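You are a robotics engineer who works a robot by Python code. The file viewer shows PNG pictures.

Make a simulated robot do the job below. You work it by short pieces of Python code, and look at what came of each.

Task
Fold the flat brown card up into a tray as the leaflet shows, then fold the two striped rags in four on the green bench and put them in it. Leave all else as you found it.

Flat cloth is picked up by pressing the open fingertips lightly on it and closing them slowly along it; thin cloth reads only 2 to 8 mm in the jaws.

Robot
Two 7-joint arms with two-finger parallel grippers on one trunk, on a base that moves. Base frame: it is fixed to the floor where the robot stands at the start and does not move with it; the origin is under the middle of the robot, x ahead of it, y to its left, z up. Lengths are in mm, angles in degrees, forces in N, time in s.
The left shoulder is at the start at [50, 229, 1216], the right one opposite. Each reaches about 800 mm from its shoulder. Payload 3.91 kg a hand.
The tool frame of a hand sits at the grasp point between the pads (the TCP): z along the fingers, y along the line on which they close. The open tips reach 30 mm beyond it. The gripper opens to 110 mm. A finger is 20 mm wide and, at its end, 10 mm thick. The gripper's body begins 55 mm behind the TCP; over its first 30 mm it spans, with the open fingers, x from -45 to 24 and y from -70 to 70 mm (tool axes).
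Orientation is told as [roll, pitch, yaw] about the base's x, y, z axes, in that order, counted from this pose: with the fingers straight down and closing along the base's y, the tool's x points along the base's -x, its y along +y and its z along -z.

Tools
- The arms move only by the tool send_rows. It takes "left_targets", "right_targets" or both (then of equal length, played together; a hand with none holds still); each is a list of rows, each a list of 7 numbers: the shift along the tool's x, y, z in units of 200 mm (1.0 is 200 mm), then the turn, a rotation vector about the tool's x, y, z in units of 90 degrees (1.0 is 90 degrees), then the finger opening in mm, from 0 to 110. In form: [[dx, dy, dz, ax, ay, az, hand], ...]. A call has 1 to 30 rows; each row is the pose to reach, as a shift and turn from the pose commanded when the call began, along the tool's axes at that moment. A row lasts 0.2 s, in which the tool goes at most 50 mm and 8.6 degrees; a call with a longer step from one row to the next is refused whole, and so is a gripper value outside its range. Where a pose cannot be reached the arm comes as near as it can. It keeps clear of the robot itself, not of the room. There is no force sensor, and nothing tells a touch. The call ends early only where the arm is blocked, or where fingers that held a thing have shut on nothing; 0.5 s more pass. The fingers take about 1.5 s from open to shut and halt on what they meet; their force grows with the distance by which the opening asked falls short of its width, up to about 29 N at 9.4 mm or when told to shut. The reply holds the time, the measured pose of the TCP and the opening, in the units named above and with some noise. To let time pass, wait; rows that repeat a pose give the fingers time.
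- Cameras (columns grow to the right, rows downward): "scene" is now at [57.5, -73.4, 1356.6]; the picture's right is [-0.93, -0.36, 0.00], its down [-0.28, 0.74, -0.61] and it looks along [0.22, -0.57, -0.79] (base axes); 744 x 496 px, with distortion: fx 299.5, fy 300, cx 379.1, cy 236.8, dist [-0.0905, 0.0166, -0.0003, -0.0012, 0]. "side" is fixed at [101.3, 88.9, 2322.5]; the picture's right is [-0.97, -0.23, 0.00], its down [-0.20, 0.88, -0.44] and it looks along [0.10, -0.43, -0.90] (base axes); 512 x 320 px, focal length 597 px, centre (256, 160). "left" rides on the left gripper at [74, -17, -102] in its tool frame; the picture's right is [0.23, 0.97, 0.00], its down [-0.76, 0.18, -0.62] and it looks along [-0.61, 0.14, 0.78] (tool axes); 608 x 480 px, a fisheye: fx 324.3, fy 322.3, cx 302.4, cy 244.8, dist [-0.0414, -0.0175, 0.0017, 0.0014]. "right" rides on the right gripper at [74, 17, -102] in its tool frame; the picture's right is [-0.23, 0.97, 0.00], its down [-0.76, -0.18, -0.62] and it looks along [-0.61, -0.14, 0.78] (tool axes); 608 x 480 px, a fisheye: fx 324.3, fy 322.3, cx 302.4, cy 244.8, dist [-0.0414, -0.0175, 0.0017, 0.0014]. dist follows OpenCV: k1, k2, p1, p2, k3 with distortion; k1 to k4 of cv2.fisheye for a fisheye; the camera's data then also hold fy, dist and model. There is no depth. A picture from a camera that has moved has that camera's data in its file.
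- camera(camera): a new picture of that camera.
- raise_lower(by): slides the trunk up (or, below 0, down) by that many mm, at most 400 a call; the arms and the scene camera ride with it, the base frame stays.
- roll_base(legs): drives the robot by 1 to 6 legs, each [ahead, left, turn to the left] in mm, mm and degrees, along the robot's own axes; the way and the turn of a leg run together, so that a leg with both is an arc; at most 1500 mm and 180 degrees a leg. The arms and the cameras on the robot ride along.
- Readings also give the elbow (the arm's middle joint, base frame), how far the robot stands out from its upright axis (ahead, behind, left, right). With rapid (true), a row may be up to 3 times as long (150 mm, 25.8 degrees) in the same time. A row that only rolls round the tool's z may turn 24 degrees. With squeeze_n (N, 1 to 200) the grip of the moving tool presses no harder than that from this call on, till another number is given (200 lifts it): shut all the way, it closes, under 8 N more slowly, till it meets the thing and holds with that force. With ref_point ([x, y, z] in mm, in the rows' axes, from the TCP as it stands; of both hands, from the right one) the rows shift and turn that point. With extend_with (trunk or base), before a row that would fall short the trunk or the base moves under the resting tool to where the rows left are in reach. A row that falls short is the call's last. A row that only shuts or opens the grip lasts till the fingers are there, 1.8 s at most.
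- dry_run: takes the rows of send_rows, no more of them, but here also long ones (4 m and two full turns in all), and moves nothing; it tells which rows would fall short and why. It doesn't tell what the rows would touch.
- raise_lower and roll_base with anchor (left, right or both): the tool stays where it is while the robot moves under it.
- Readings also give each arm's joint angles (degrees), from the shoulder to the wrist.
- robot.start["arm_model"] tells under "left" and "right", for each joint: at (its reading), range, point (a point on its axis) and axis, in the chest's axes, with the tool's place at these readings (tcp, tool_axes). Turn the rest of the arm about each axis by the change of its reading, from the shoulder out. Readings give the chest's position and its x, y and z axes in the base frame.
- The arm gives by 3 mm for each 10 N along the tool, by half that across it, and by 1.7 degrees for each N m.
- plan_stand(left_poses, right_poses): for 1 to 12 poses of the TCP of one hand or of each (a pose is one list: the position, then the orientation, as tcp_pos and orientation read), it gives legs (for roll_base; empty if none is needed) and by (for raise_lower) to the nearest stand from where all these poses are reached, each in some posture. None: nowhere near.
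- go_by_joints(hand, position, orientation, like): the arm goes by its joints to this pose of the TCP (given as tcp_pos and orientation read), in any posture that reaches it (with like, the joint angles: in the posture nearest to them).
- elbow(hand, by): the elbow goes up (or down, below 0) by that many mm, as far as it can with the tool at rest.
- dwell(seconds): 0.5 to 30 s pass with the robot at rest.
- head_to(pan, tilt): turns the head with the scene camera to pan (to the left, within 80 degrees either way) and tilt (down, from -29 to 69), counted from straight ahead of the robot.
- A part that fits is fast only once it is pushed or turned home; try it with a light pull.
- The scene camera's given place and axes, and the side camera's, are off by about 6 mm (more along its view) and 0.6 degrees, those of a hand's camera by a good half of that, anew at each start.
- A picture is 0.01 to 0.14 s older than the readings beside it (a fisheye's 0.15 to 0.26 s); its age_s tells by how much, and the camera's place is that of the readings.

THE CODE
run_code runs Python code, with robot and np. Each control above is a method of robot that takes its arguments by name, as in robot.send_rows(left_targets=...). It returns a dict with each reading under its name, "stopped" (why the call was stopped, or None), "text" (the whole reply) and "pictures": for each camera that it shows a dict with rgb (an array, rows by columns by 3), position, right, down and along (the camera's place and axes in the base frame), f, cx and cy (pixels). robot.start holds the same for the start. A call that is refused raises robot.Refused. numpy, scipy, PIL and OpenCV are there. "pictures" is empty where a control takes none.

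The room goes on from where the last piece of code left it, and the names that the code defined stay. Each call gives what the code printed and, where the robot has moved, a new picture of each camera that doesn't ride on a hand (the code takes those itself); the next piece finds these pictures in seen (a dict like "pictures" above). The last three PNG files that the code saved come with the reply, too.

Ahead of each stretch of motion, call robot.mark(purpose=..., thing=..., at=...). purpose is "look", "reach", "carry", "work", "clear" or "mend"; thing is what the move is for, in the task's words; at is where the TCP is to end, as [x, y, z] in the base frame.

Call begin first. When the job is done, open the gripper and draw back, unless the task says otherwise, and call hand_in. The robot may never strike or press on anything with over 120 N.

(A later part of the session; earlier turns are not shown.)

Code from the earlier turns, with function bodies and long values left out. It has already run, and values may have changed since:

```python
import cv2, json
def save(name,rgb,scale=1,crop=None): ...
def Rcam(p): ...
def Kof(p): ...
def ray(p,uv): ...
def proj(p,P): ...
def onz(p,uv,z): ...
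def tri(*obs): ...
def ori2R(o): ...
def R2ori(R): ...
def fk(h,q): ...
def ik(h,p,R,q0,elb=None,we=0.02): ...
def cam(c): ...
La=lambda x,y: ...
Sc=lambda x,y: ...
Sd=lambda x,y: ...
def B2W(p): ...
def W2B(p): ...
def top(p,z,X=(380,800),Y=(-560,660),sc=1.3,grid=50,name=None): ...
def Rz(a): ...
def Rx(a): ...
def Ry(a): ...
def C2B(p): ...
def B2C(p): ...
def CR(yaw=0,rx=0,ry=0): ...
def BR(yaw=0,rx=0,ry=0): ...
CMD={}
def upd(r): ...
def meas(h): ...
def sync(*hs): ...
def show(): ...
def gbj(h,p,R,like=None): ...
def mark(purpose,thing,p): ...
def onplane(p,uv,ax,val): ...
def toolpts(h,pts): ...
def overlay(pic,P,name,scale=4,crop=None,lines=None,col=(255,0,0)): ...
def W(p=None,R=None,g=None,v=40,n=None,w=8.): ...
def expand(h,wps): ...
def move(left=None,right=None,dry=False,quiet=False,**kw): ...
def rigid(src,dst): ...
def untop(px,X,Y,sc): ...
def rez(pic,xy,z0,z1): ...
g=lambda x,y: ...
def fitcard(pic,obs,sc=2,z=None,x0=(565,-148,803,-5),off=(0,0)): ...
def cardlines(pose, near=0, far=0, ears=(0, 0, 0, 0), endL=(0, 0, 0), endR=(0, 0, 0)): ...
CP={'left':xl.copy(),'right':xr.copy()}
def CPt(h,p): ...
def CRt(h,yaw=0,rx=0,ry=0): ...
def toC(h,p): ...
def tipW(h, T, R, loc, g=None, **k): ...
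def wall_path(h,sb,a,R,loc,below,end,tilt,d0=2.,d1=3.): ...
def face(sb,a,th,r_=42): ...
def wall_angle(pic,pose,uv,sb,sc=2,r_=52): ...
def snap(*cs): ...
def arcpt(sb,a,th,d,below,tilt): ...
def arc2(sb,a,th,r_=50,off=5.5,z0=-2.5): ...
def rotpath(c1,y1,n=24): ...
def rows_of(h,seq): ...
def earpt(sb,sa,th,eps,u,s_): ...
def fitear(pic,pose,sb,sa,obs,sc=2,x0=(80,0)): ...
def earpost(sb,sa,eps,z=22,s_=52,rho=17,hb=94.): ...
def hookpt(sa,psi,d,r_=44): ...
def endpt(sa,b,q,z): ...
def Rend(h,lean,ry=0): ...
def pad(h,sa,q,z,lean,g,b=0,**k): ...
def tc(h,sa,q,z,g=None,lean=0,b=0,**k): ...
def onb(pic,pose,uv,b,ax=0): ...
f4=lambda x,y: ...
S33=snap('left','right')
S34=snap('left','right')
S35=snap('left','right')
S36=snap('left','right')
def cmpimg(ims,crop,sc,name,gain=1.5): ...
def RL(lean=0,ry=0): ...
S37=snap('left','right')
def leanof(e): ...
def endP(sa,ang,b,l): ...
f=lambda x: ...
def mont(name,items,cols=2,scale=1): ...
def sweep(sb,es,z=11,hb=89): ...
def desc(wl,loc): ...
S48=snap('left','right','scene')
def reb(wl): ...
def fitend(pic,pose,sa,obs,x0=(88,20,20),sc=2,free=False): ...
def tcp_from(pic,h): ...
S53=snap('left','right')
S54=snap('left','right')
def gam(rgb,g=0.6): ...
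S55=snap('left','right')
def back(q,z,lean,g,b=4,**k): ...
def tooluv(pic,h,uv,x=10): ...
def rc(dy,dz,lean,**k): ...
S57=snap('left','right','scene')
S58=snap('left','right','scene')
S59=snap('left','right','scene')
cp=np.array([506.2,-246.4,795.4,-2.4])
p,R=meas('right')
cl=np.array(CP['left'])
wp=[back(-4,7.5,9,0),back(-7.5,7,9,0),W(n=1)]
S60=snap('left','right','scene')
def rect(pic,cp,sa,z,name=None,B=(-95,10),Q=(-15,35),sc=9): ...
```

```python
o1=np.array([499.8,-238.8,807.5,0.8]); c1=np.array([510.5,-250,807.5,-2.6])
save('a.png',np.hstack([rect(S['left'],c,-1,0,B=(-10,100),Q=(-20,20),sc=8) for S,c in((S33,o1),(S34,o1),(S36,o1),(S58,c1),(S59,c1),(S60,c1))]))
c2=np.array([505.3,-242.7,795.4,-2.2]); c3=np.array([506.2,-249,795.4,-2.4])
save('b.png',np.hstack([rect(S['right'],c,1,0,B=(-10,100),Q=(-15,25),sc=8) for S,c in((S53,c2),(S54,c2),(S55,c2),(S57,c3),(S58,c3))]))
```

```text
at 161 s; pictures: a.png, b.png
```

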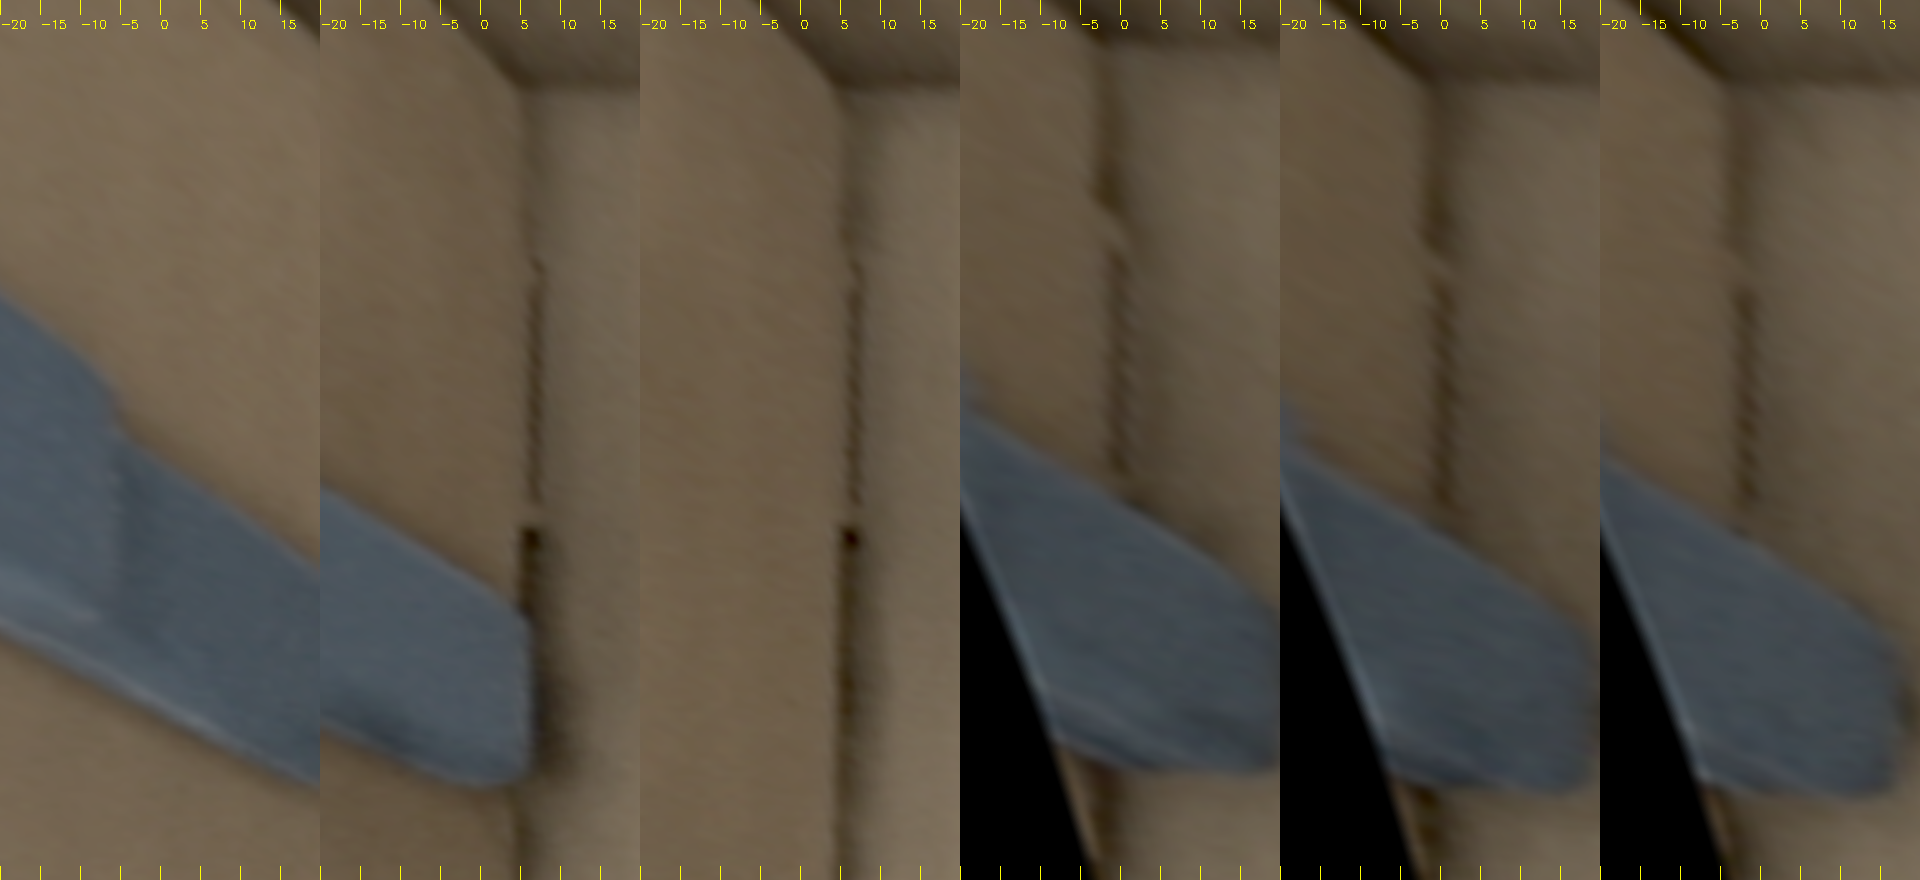

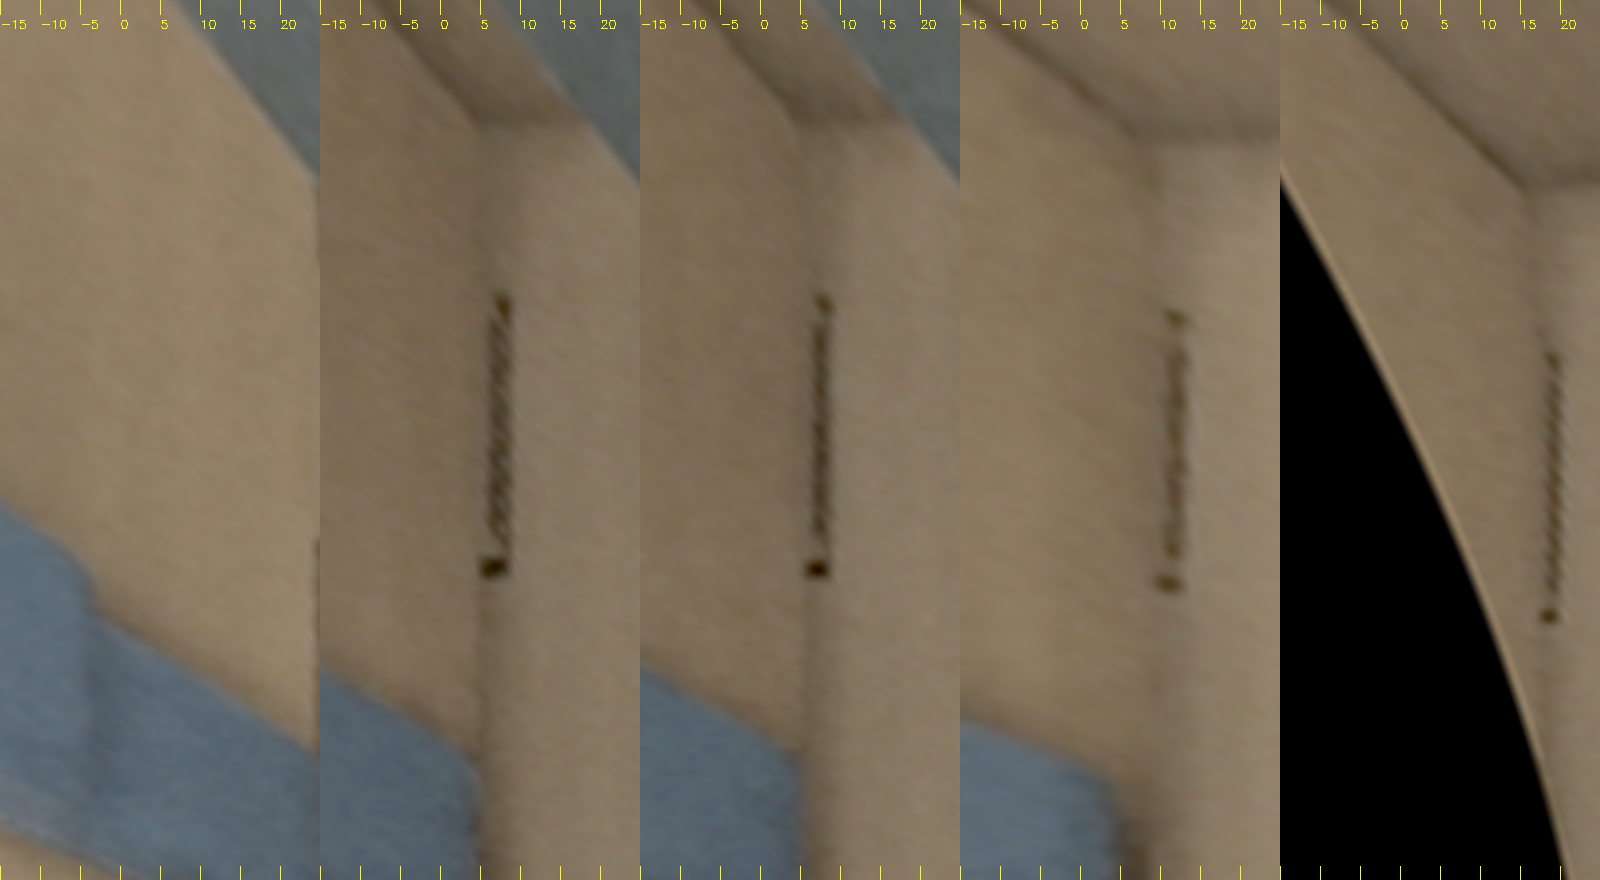

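```python
h='right'
wp=[back(-7,7.5,14.5,0),back(-9,8,20,0),W(n=1)]
r=move(right=wp,dry=True)
if 'every row' in r['text']:
    move(right=wp)
    S61=snap('left','right','scene')
    save('a.png',np.hstack([rect(S['left'],c,-1,0,B=(-10,100),Q=(-20,20),sc=8) for S,c in((S36,o1),(S60,c1),(S61,c1))]))
    save('b.png',np.hstack([rect(S37['right'],np.array([496.6,-239.2,795.4,1.2]),-1,0),rect(S60['right'],np.array([506.2,-252,795.4,-2.4]),-1,0),rect(S61['right'],np.array([506.2,-252,795.4,-2.4]),-1,0)]))
    save('c.png',gam(S61['scene']['rgb']),8,(370,240,470,360))
```

```text
3 rows; every row is in reach
l B [ 502.3 -139.9  848.4] err [ 2.4 -7.  10.9] rot [-1.2 -0.4 -0.5] ori [-1.2 -0.5 -2.8] g 8.8 elb [ 401.  135. 1122.] q [  74.   31. -100.  101.   73.  -74.   71.]
r B [ 506.  -339.8  835.6] err [0. 8. 2.] rot [ 1.6 -0.4  0.2] ori [-18.4  -0.3  -2.2] g 0.0 elb [ 392. -554. 1049.] q [  59.   20.  -84.   91.   55. -103.   72.]
t 161.8 stopped None chest [  84.9 -235.3 1200.5]
at 162 s; pictures: scene, side, a.png, b.png, c.png
```

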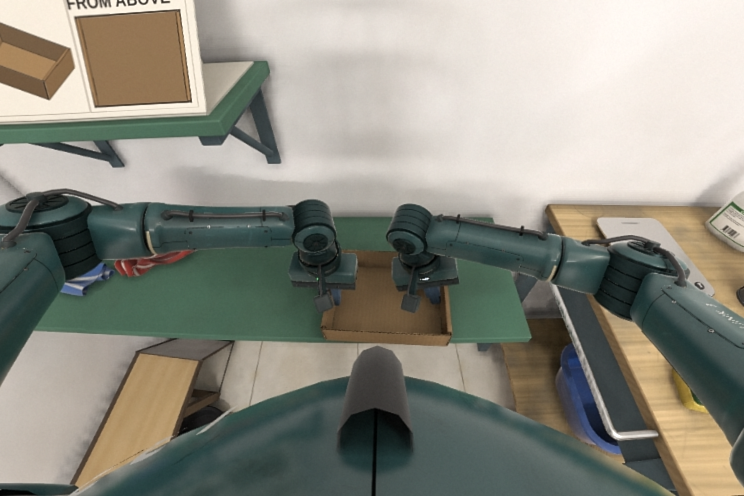

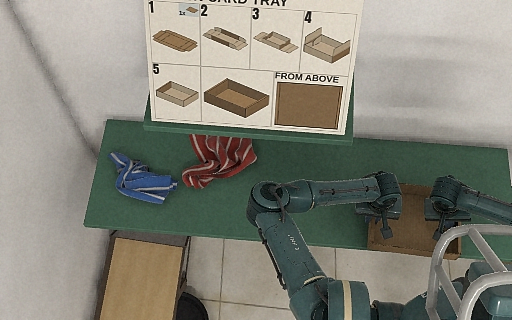

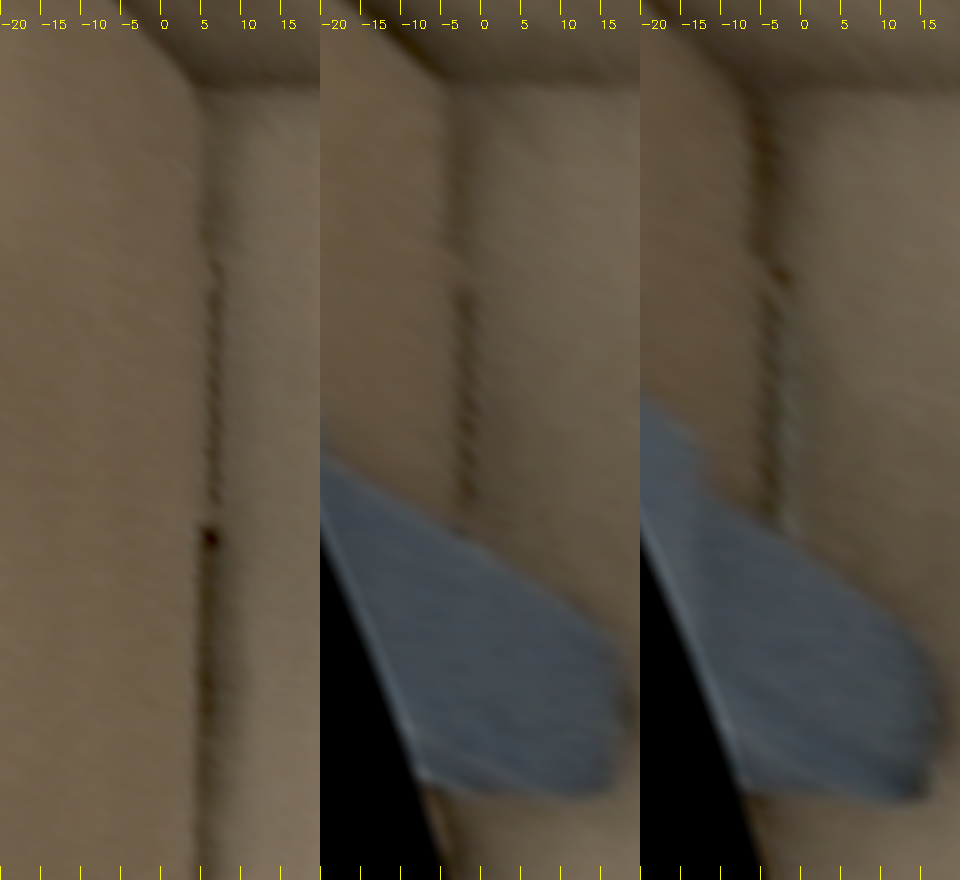

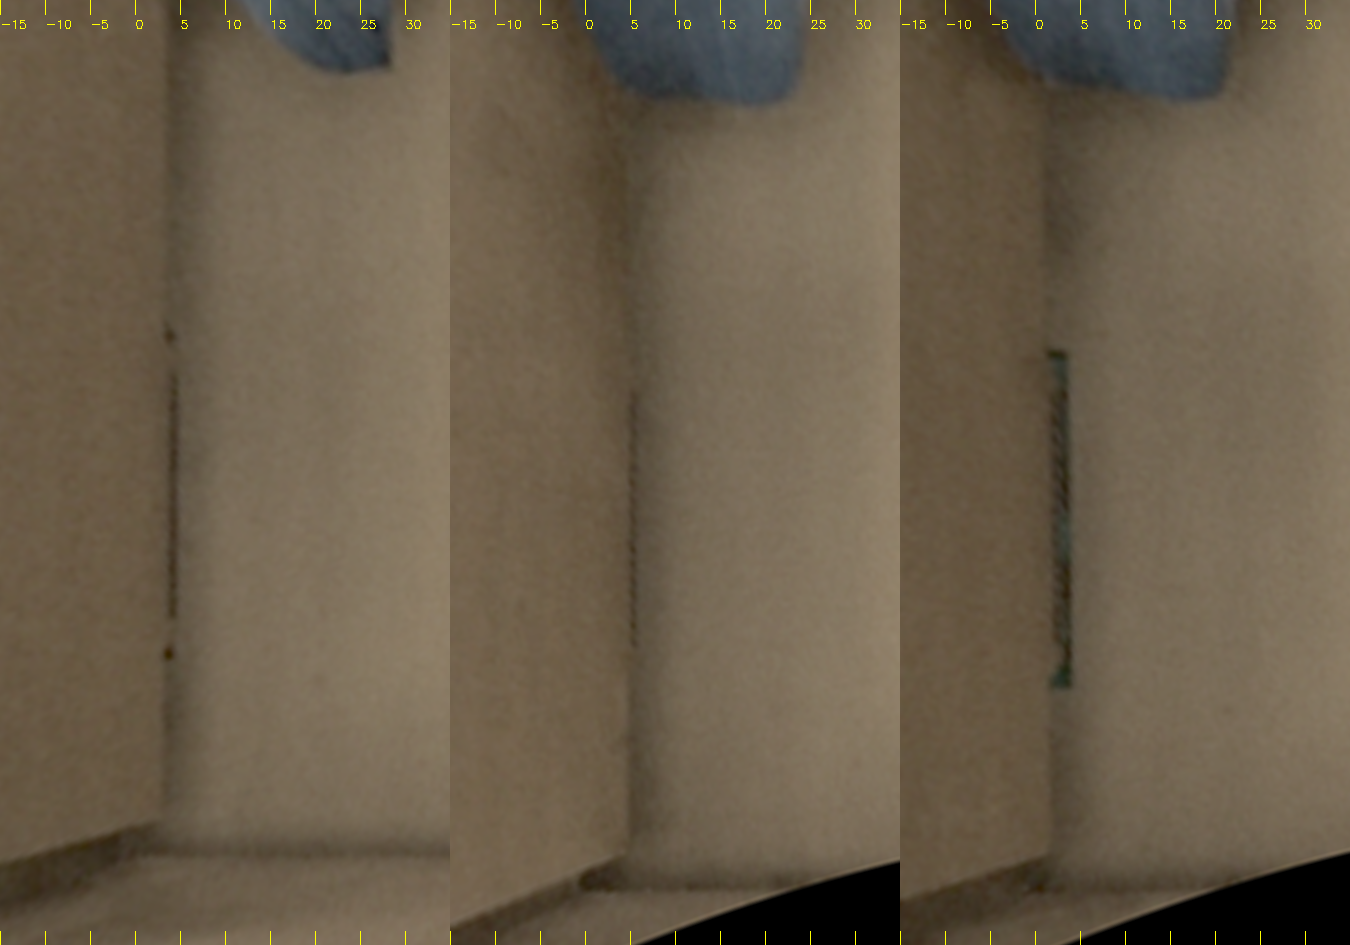

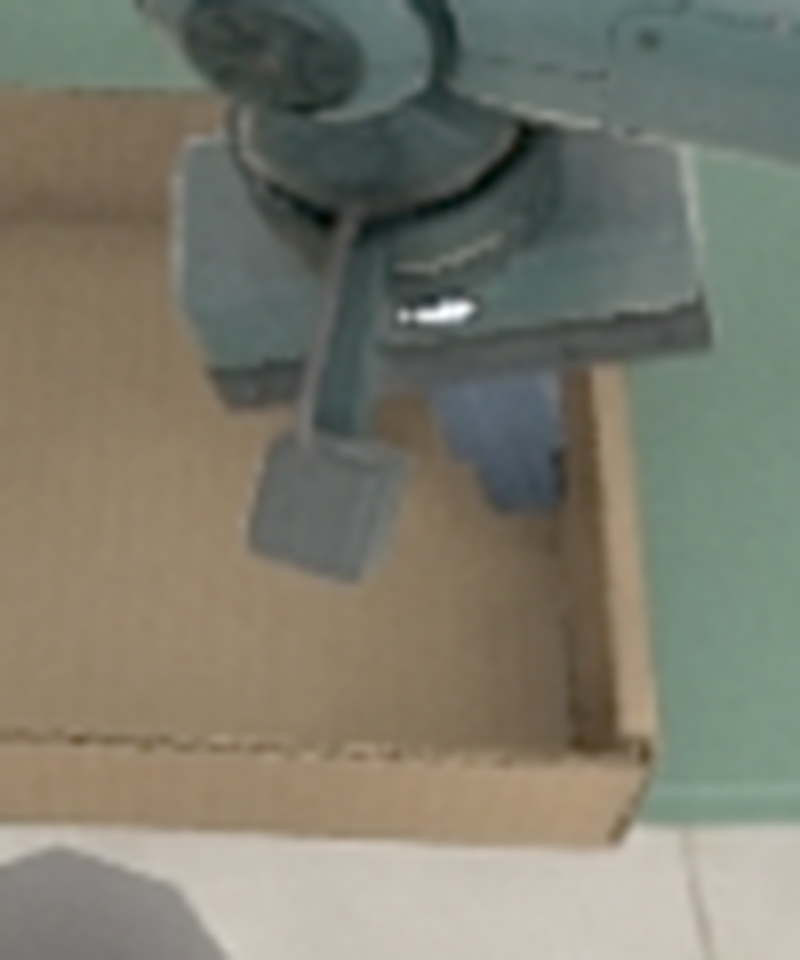

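```python
h='right'
wp=[back(-8,4,19,0),back(-7,1.5,19,0),W(n=1)]
move(right=wp)
S62=snap('left','right','scene')
save('a.png',np.hstack([rect(S['left'],c,-1,0,B=(-10,100),Q=(-20,20),sc=8) for S,c in((S36,o1),(S61,c1),(S62,c1))]))
save('b.png',np.hstack([rect(S37['right'],np.array([496.6,-239.2,795.4,1.2]),-1,0),rect(S61['right'],np.array([506.2,-252,795.4,-2.4]),-1,0),rect(S62['right'],np.array([506.2,-252,795.4,-2.4]),-1,0)]))
```

```text
l B [ 502.3 -140.5  848.5] err [ 2.4 -7.7 11. ] rot [-0.7 -0.5 -0.4] ori [-0.7 -0.5 -2.7] g 8.8 elb [ 403.  133. 1122.] q [  74.   30. -100.  100.   73.  -74.   71.]
r B [ 506. -340.  832.] err [-0.   6.2  4.6] rot [ 0.9 -0.2  0.3] ori [-18.1  -0.2  -2.1] g 0.0 elb [ 390. -554. 1047.] q [  58.   20.  -84.   91.   55. -102.   72.]
t 162.5 stopped None chest [  84.1 -235.9 1200.8]
at 163 s; pictures: scene, side, a.png, b.png
```

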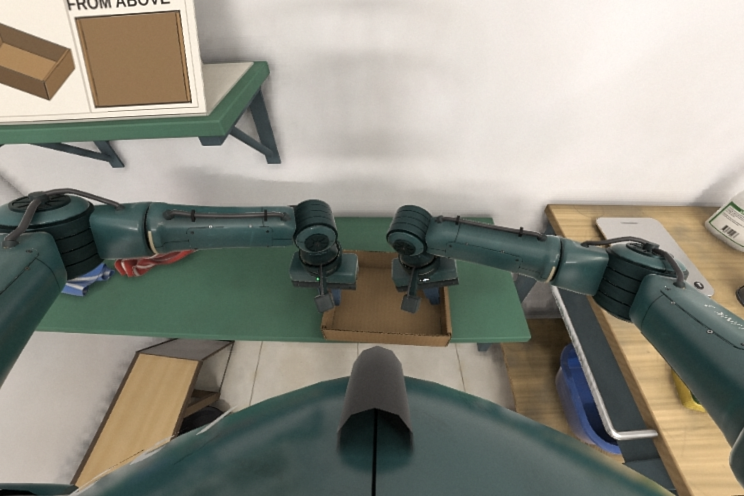

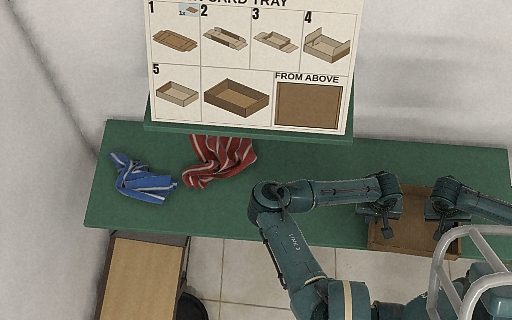

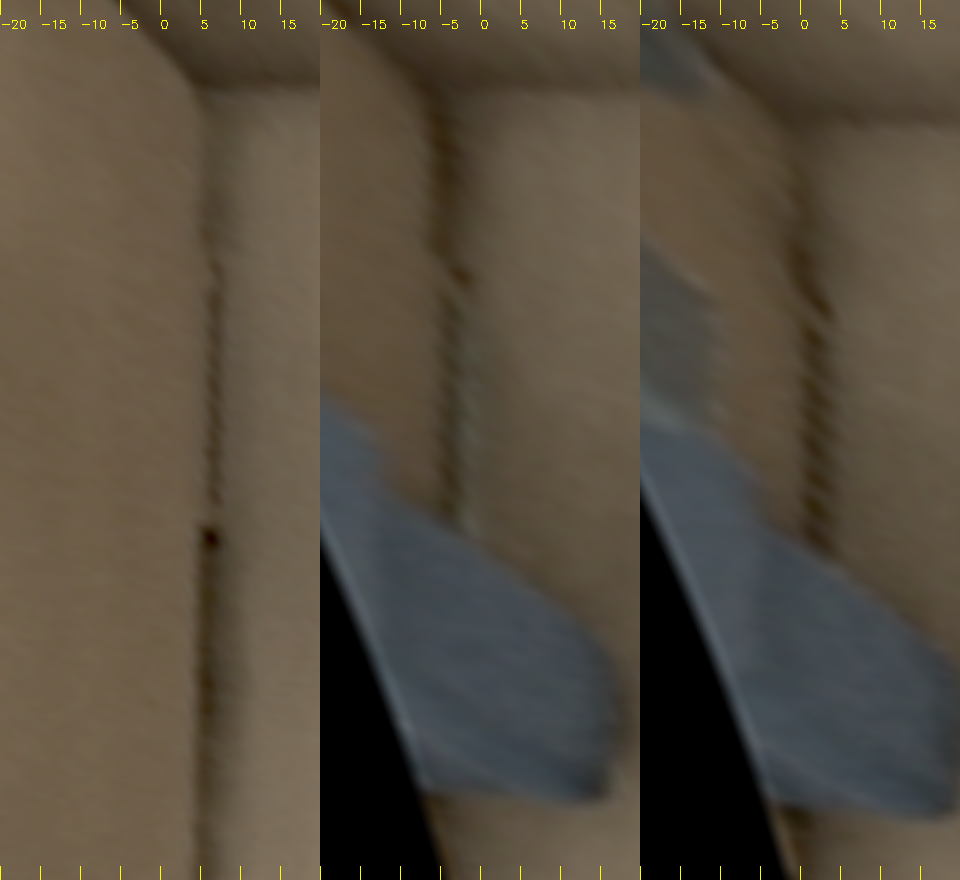

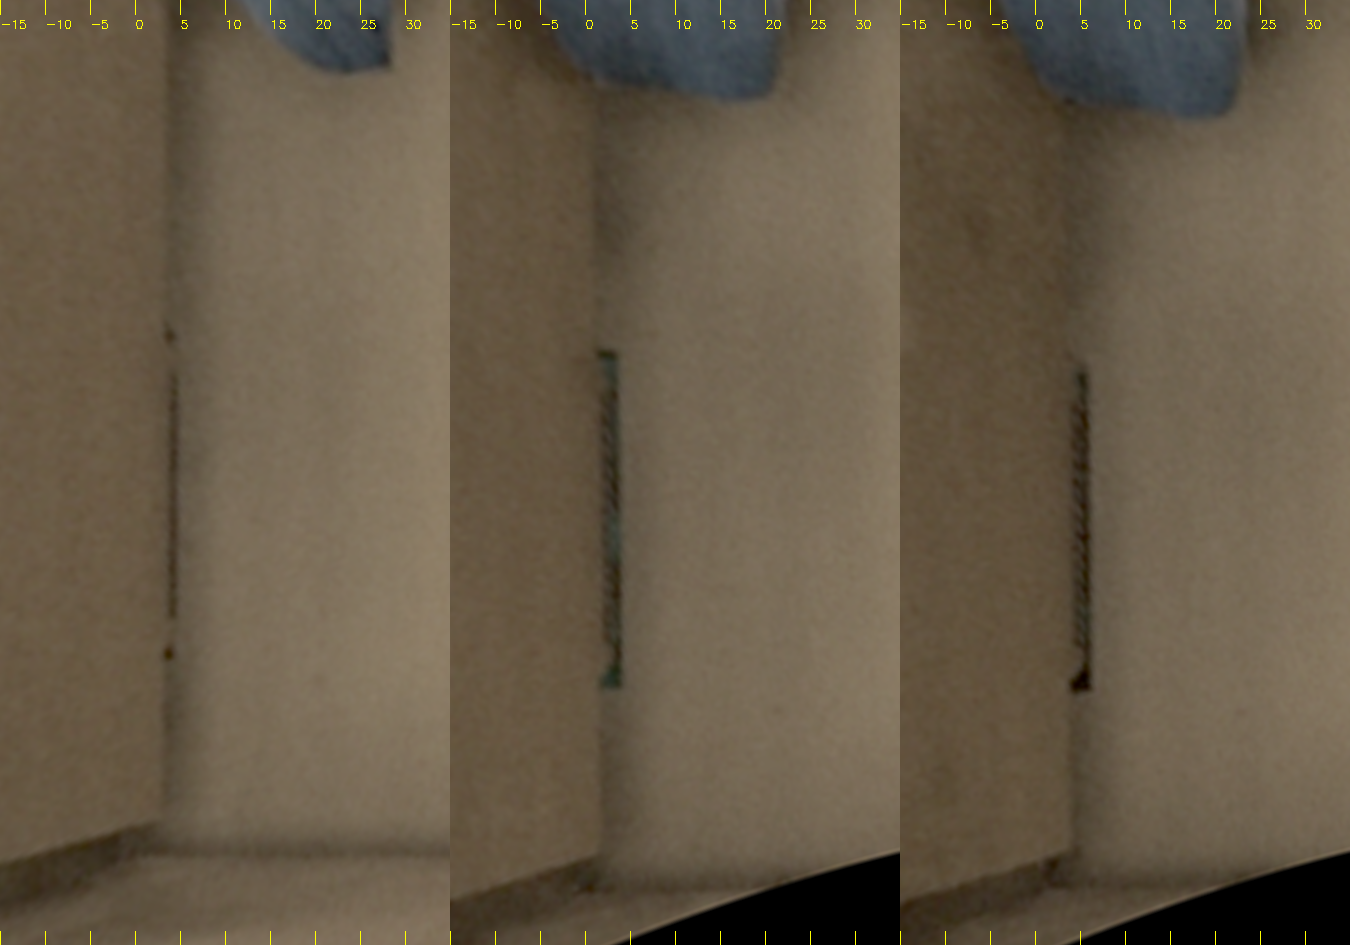

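```python
h='right'
pl_,Rl_=CMD['left']
wp=[back(-3,2,19,0),back(2,4,18,0),back(8,8,15,0),W(n=1)]
move(right=wp,left=[W(pl_+[1,-3,0]),W(pl_+[2,-6.5,1]),W(pl_+[2,-7.5,3]),W(n=1)])
S63=snap('left','right','scene')
save('a.png',np.hstack([rect(S['left'],c,-1,0,B=(-10,100),Q=(-20,20),sc=8) for S,c in((S36,o1),(S62,c1),(S63,c1))]))
save('b.png',np.hstack([rect(S37['right'],np.array([496.6,-239.2,795.4,1.2]),-1,0),rect(S62['right'],np.array([506.2,-252,795.4,-2.4]),-1,0),rect(S63['right'],np.array([506.2,-252,795.4,-2.4]),-1,0)]))
save('c.png',S63['right']['rgb'],2)
```

```text
l B [ 502.4 -141.   848.4] err [ 0.5 -0.7  7.9] rot [ 0.1 -0.4 -0.3] ori [ 0.1 -0.4 -2.6] g 8.8 elb [ 404.  130. 1121.] q [  74.   30. -100.  100.   72.  -75.   71.]
r B [ 507.1 -332.6  835.5] err [0.6 0.4 0.3] rot [-0.3 -0.1 -0. ] ori [-15.3  -0.1  -2.4] g 0.0 elb [ 392. -556. 1050.] q [  59.   21.  -84.   91.   56. -100.   72.]
t 163.5 stopped None chest [  84.4 -235.5 1200.5]
at 164 s; pictures: scene, side, a.png, b.png, c.png
```

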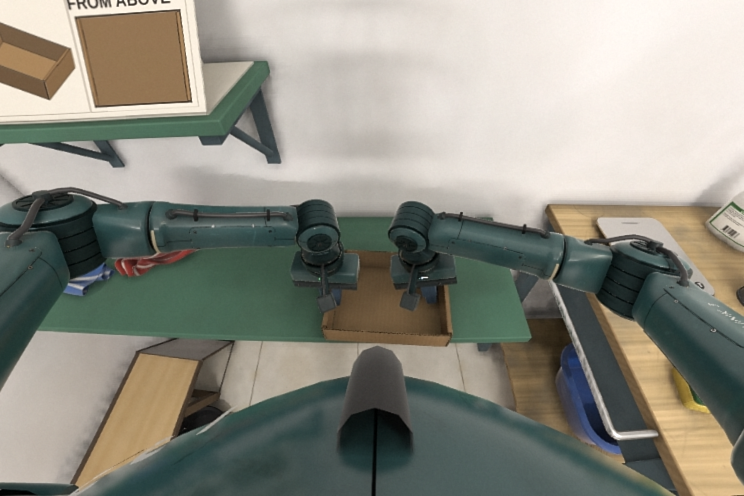

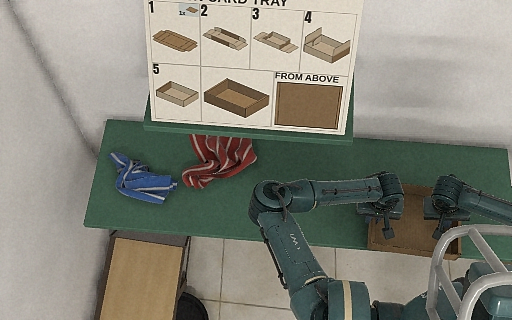

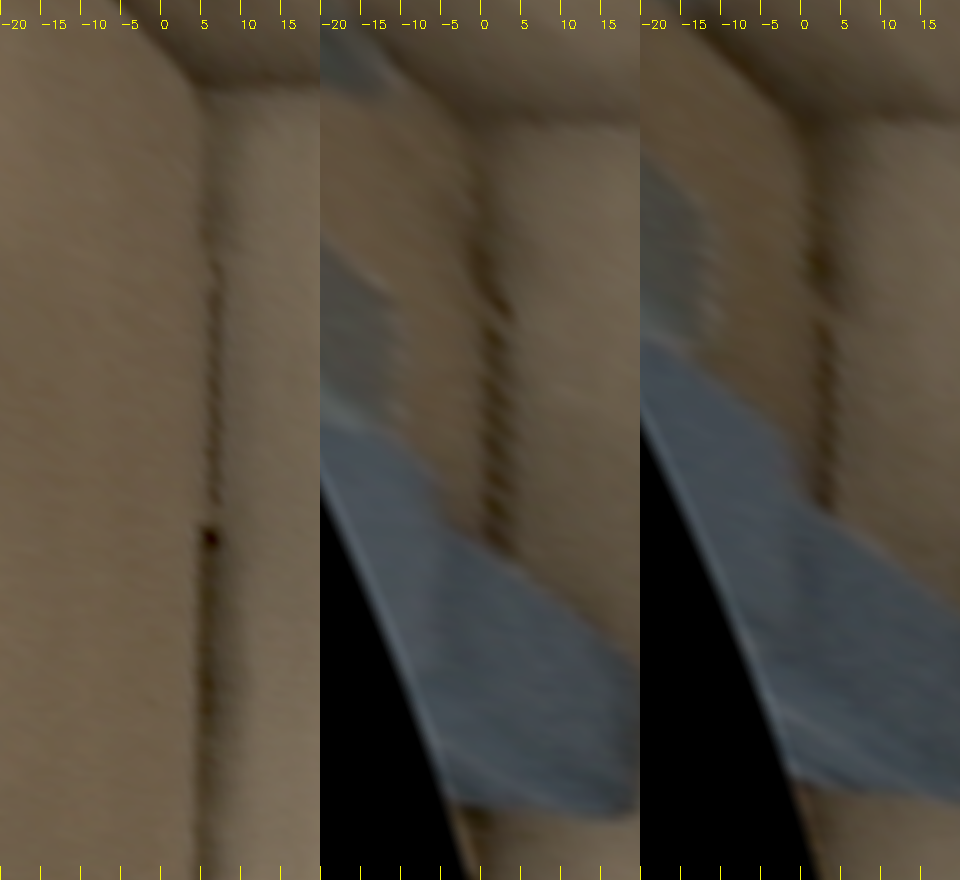

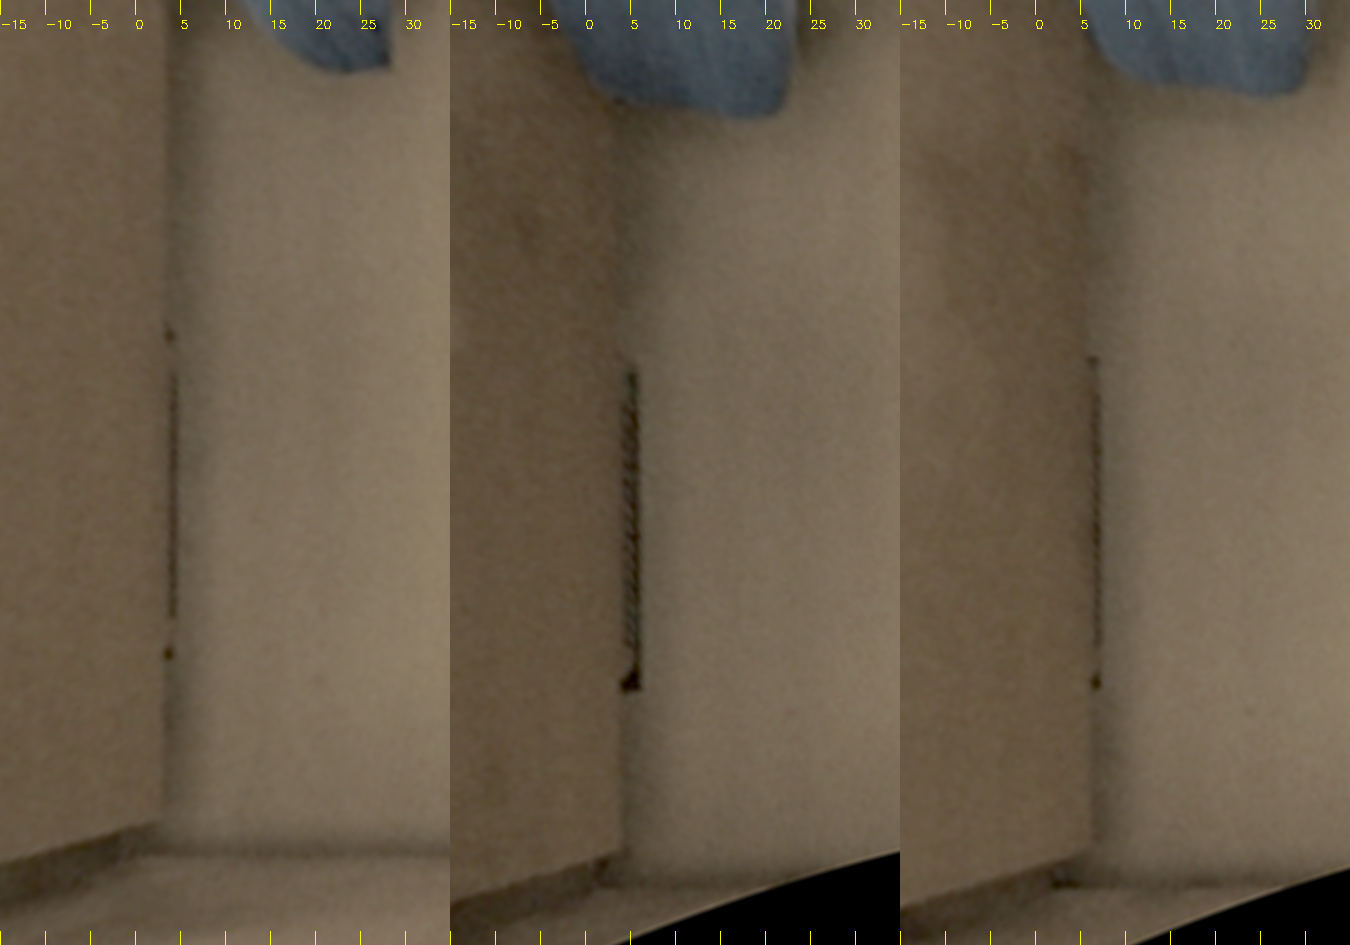

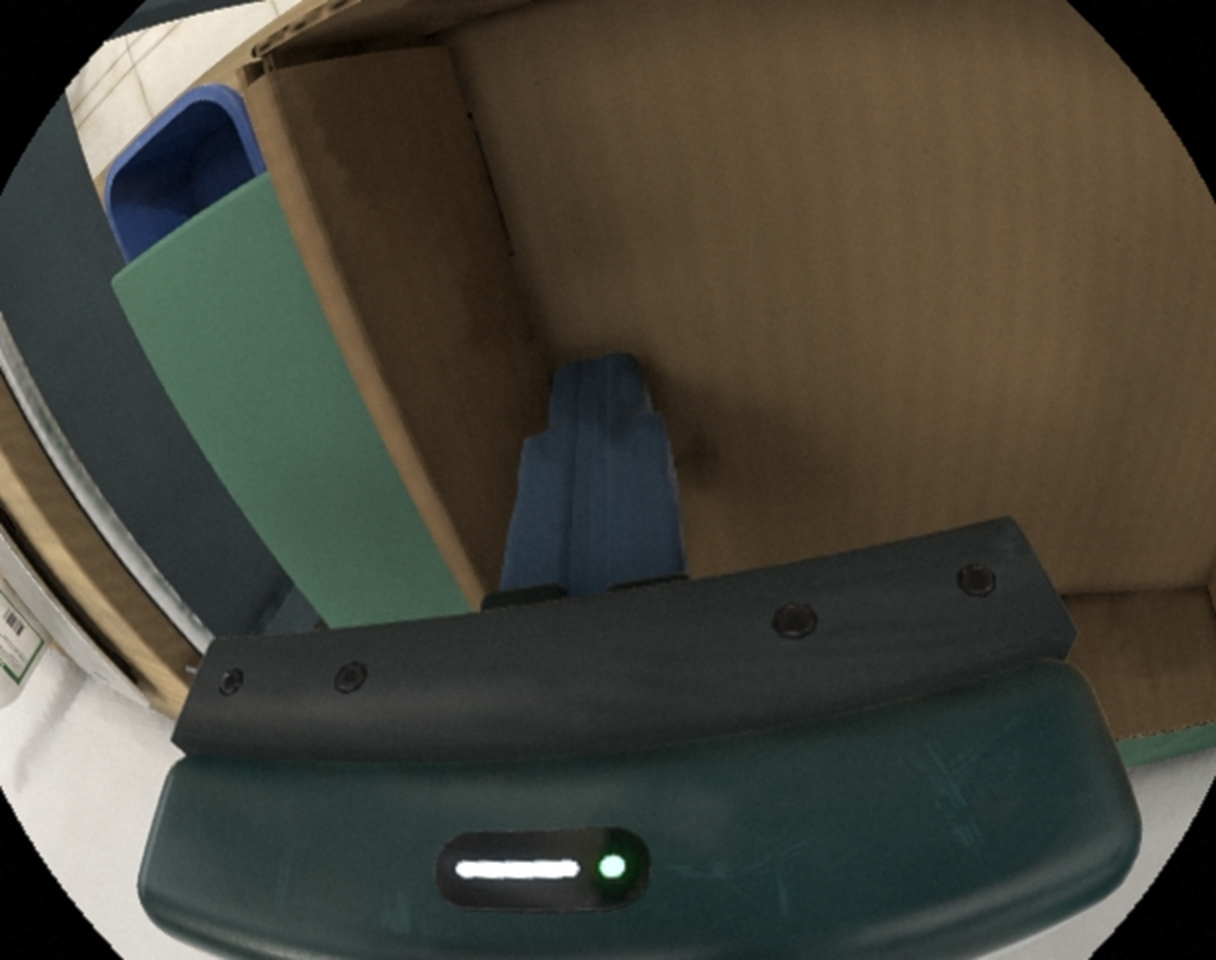

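```python
save('a.png',S48['scene']['rgb'],7,(10,205,240,310))
S64=snap('side')
save('b.png',S64['side']['rgb'],8,(90,115,280,225))
save('c.png',np.vstack([top(S48['scene'],810,(420,780),(100,640),2.6),top(S64['side'],810,(420,780),(100,640),2.6)]))
```

```text
at 164 s; pictures: a.png, b.png, c.png
```

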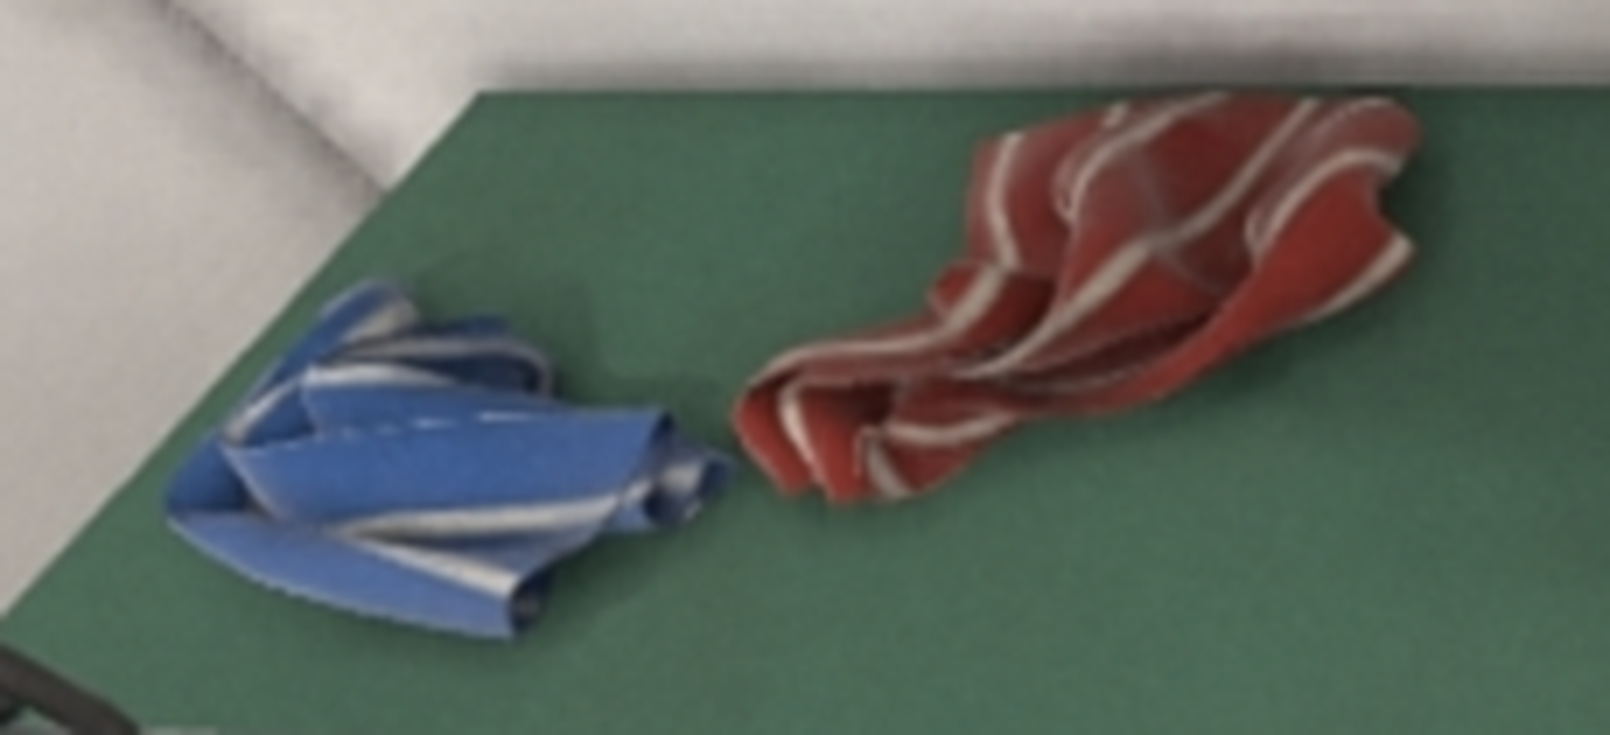

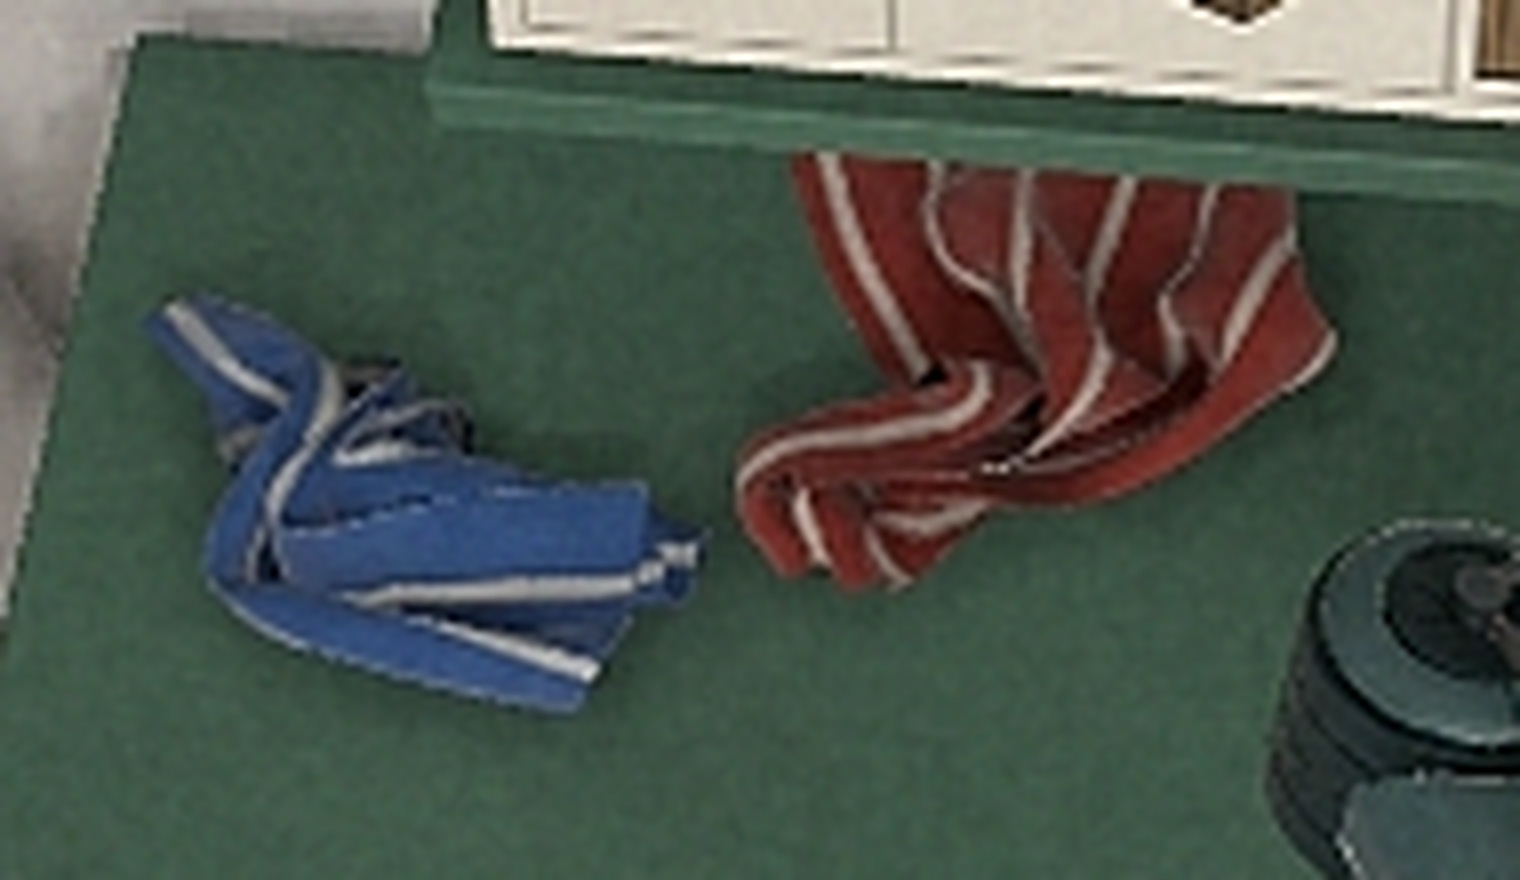

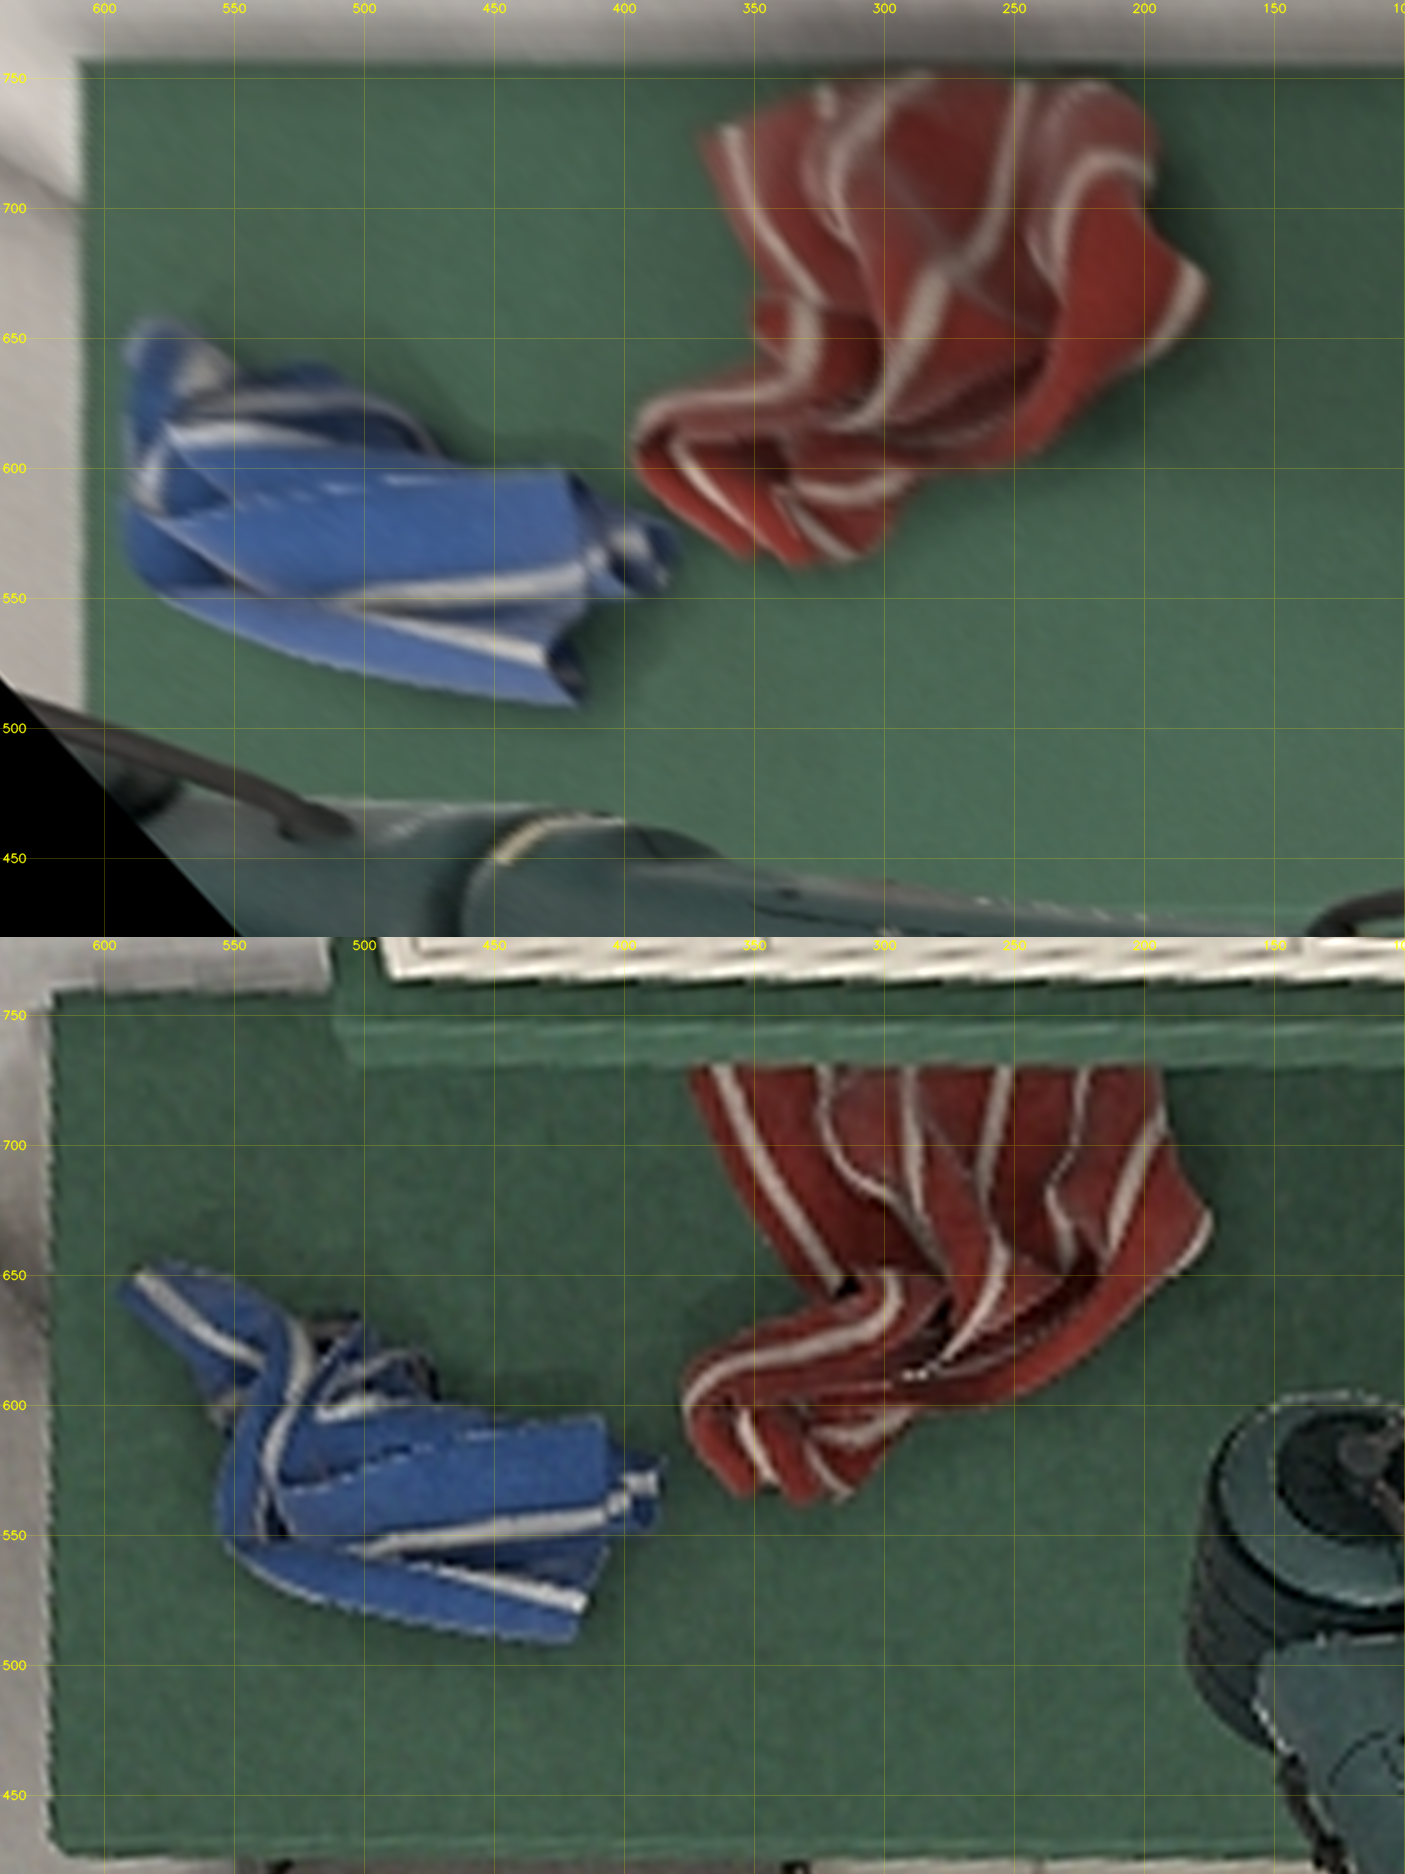

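```python
h='right'
CP['right']=np.array([506.2,-249.5,800.8,-2.5])
wp=[tc(h,-1,26,40,0,lean=-9,b=3,v=35),tc(h,-1,22,66,14,lean=-4,b=2,v=30),tc(h,-1,6,68,30,b=0),tc(h,-1,2,50,30,b=0),tc(h,-1,2,12,30,b=0,v=22),W(n=1)]
mark('reach','brown card: right end wall',wp[-2]['p'])
move(right=wp)
S65=snap('right')
save('a.png',S65['right']['rgb'],2)
```

```text
l B [ 502.5 -141.1  848.4] err [ 0.6 -0.8  7.9] rot [ 0.2 -0.4 -0.3] ori [ 0.2 -0.4 -2.6] g 8.8 elb [ 403.  130. 1122.] q [  74.   30. -100.  100.   72.  -75.   71.]
r B [ 501.9 -359.1  842.2] err [ 0.5  0.3 -0.6] rot [-0.3  0.   0. ] ori [-0.3  0.  -2.5] g 30.2 elb [ 357. -620. 1049.] q [ 54.  34. -76. 101.  60. -89.  67.]
t 165.3 stopped None chest [  84.6 -235.7 1201.2]
at 165 s; pictures: scene, side, a.png
```

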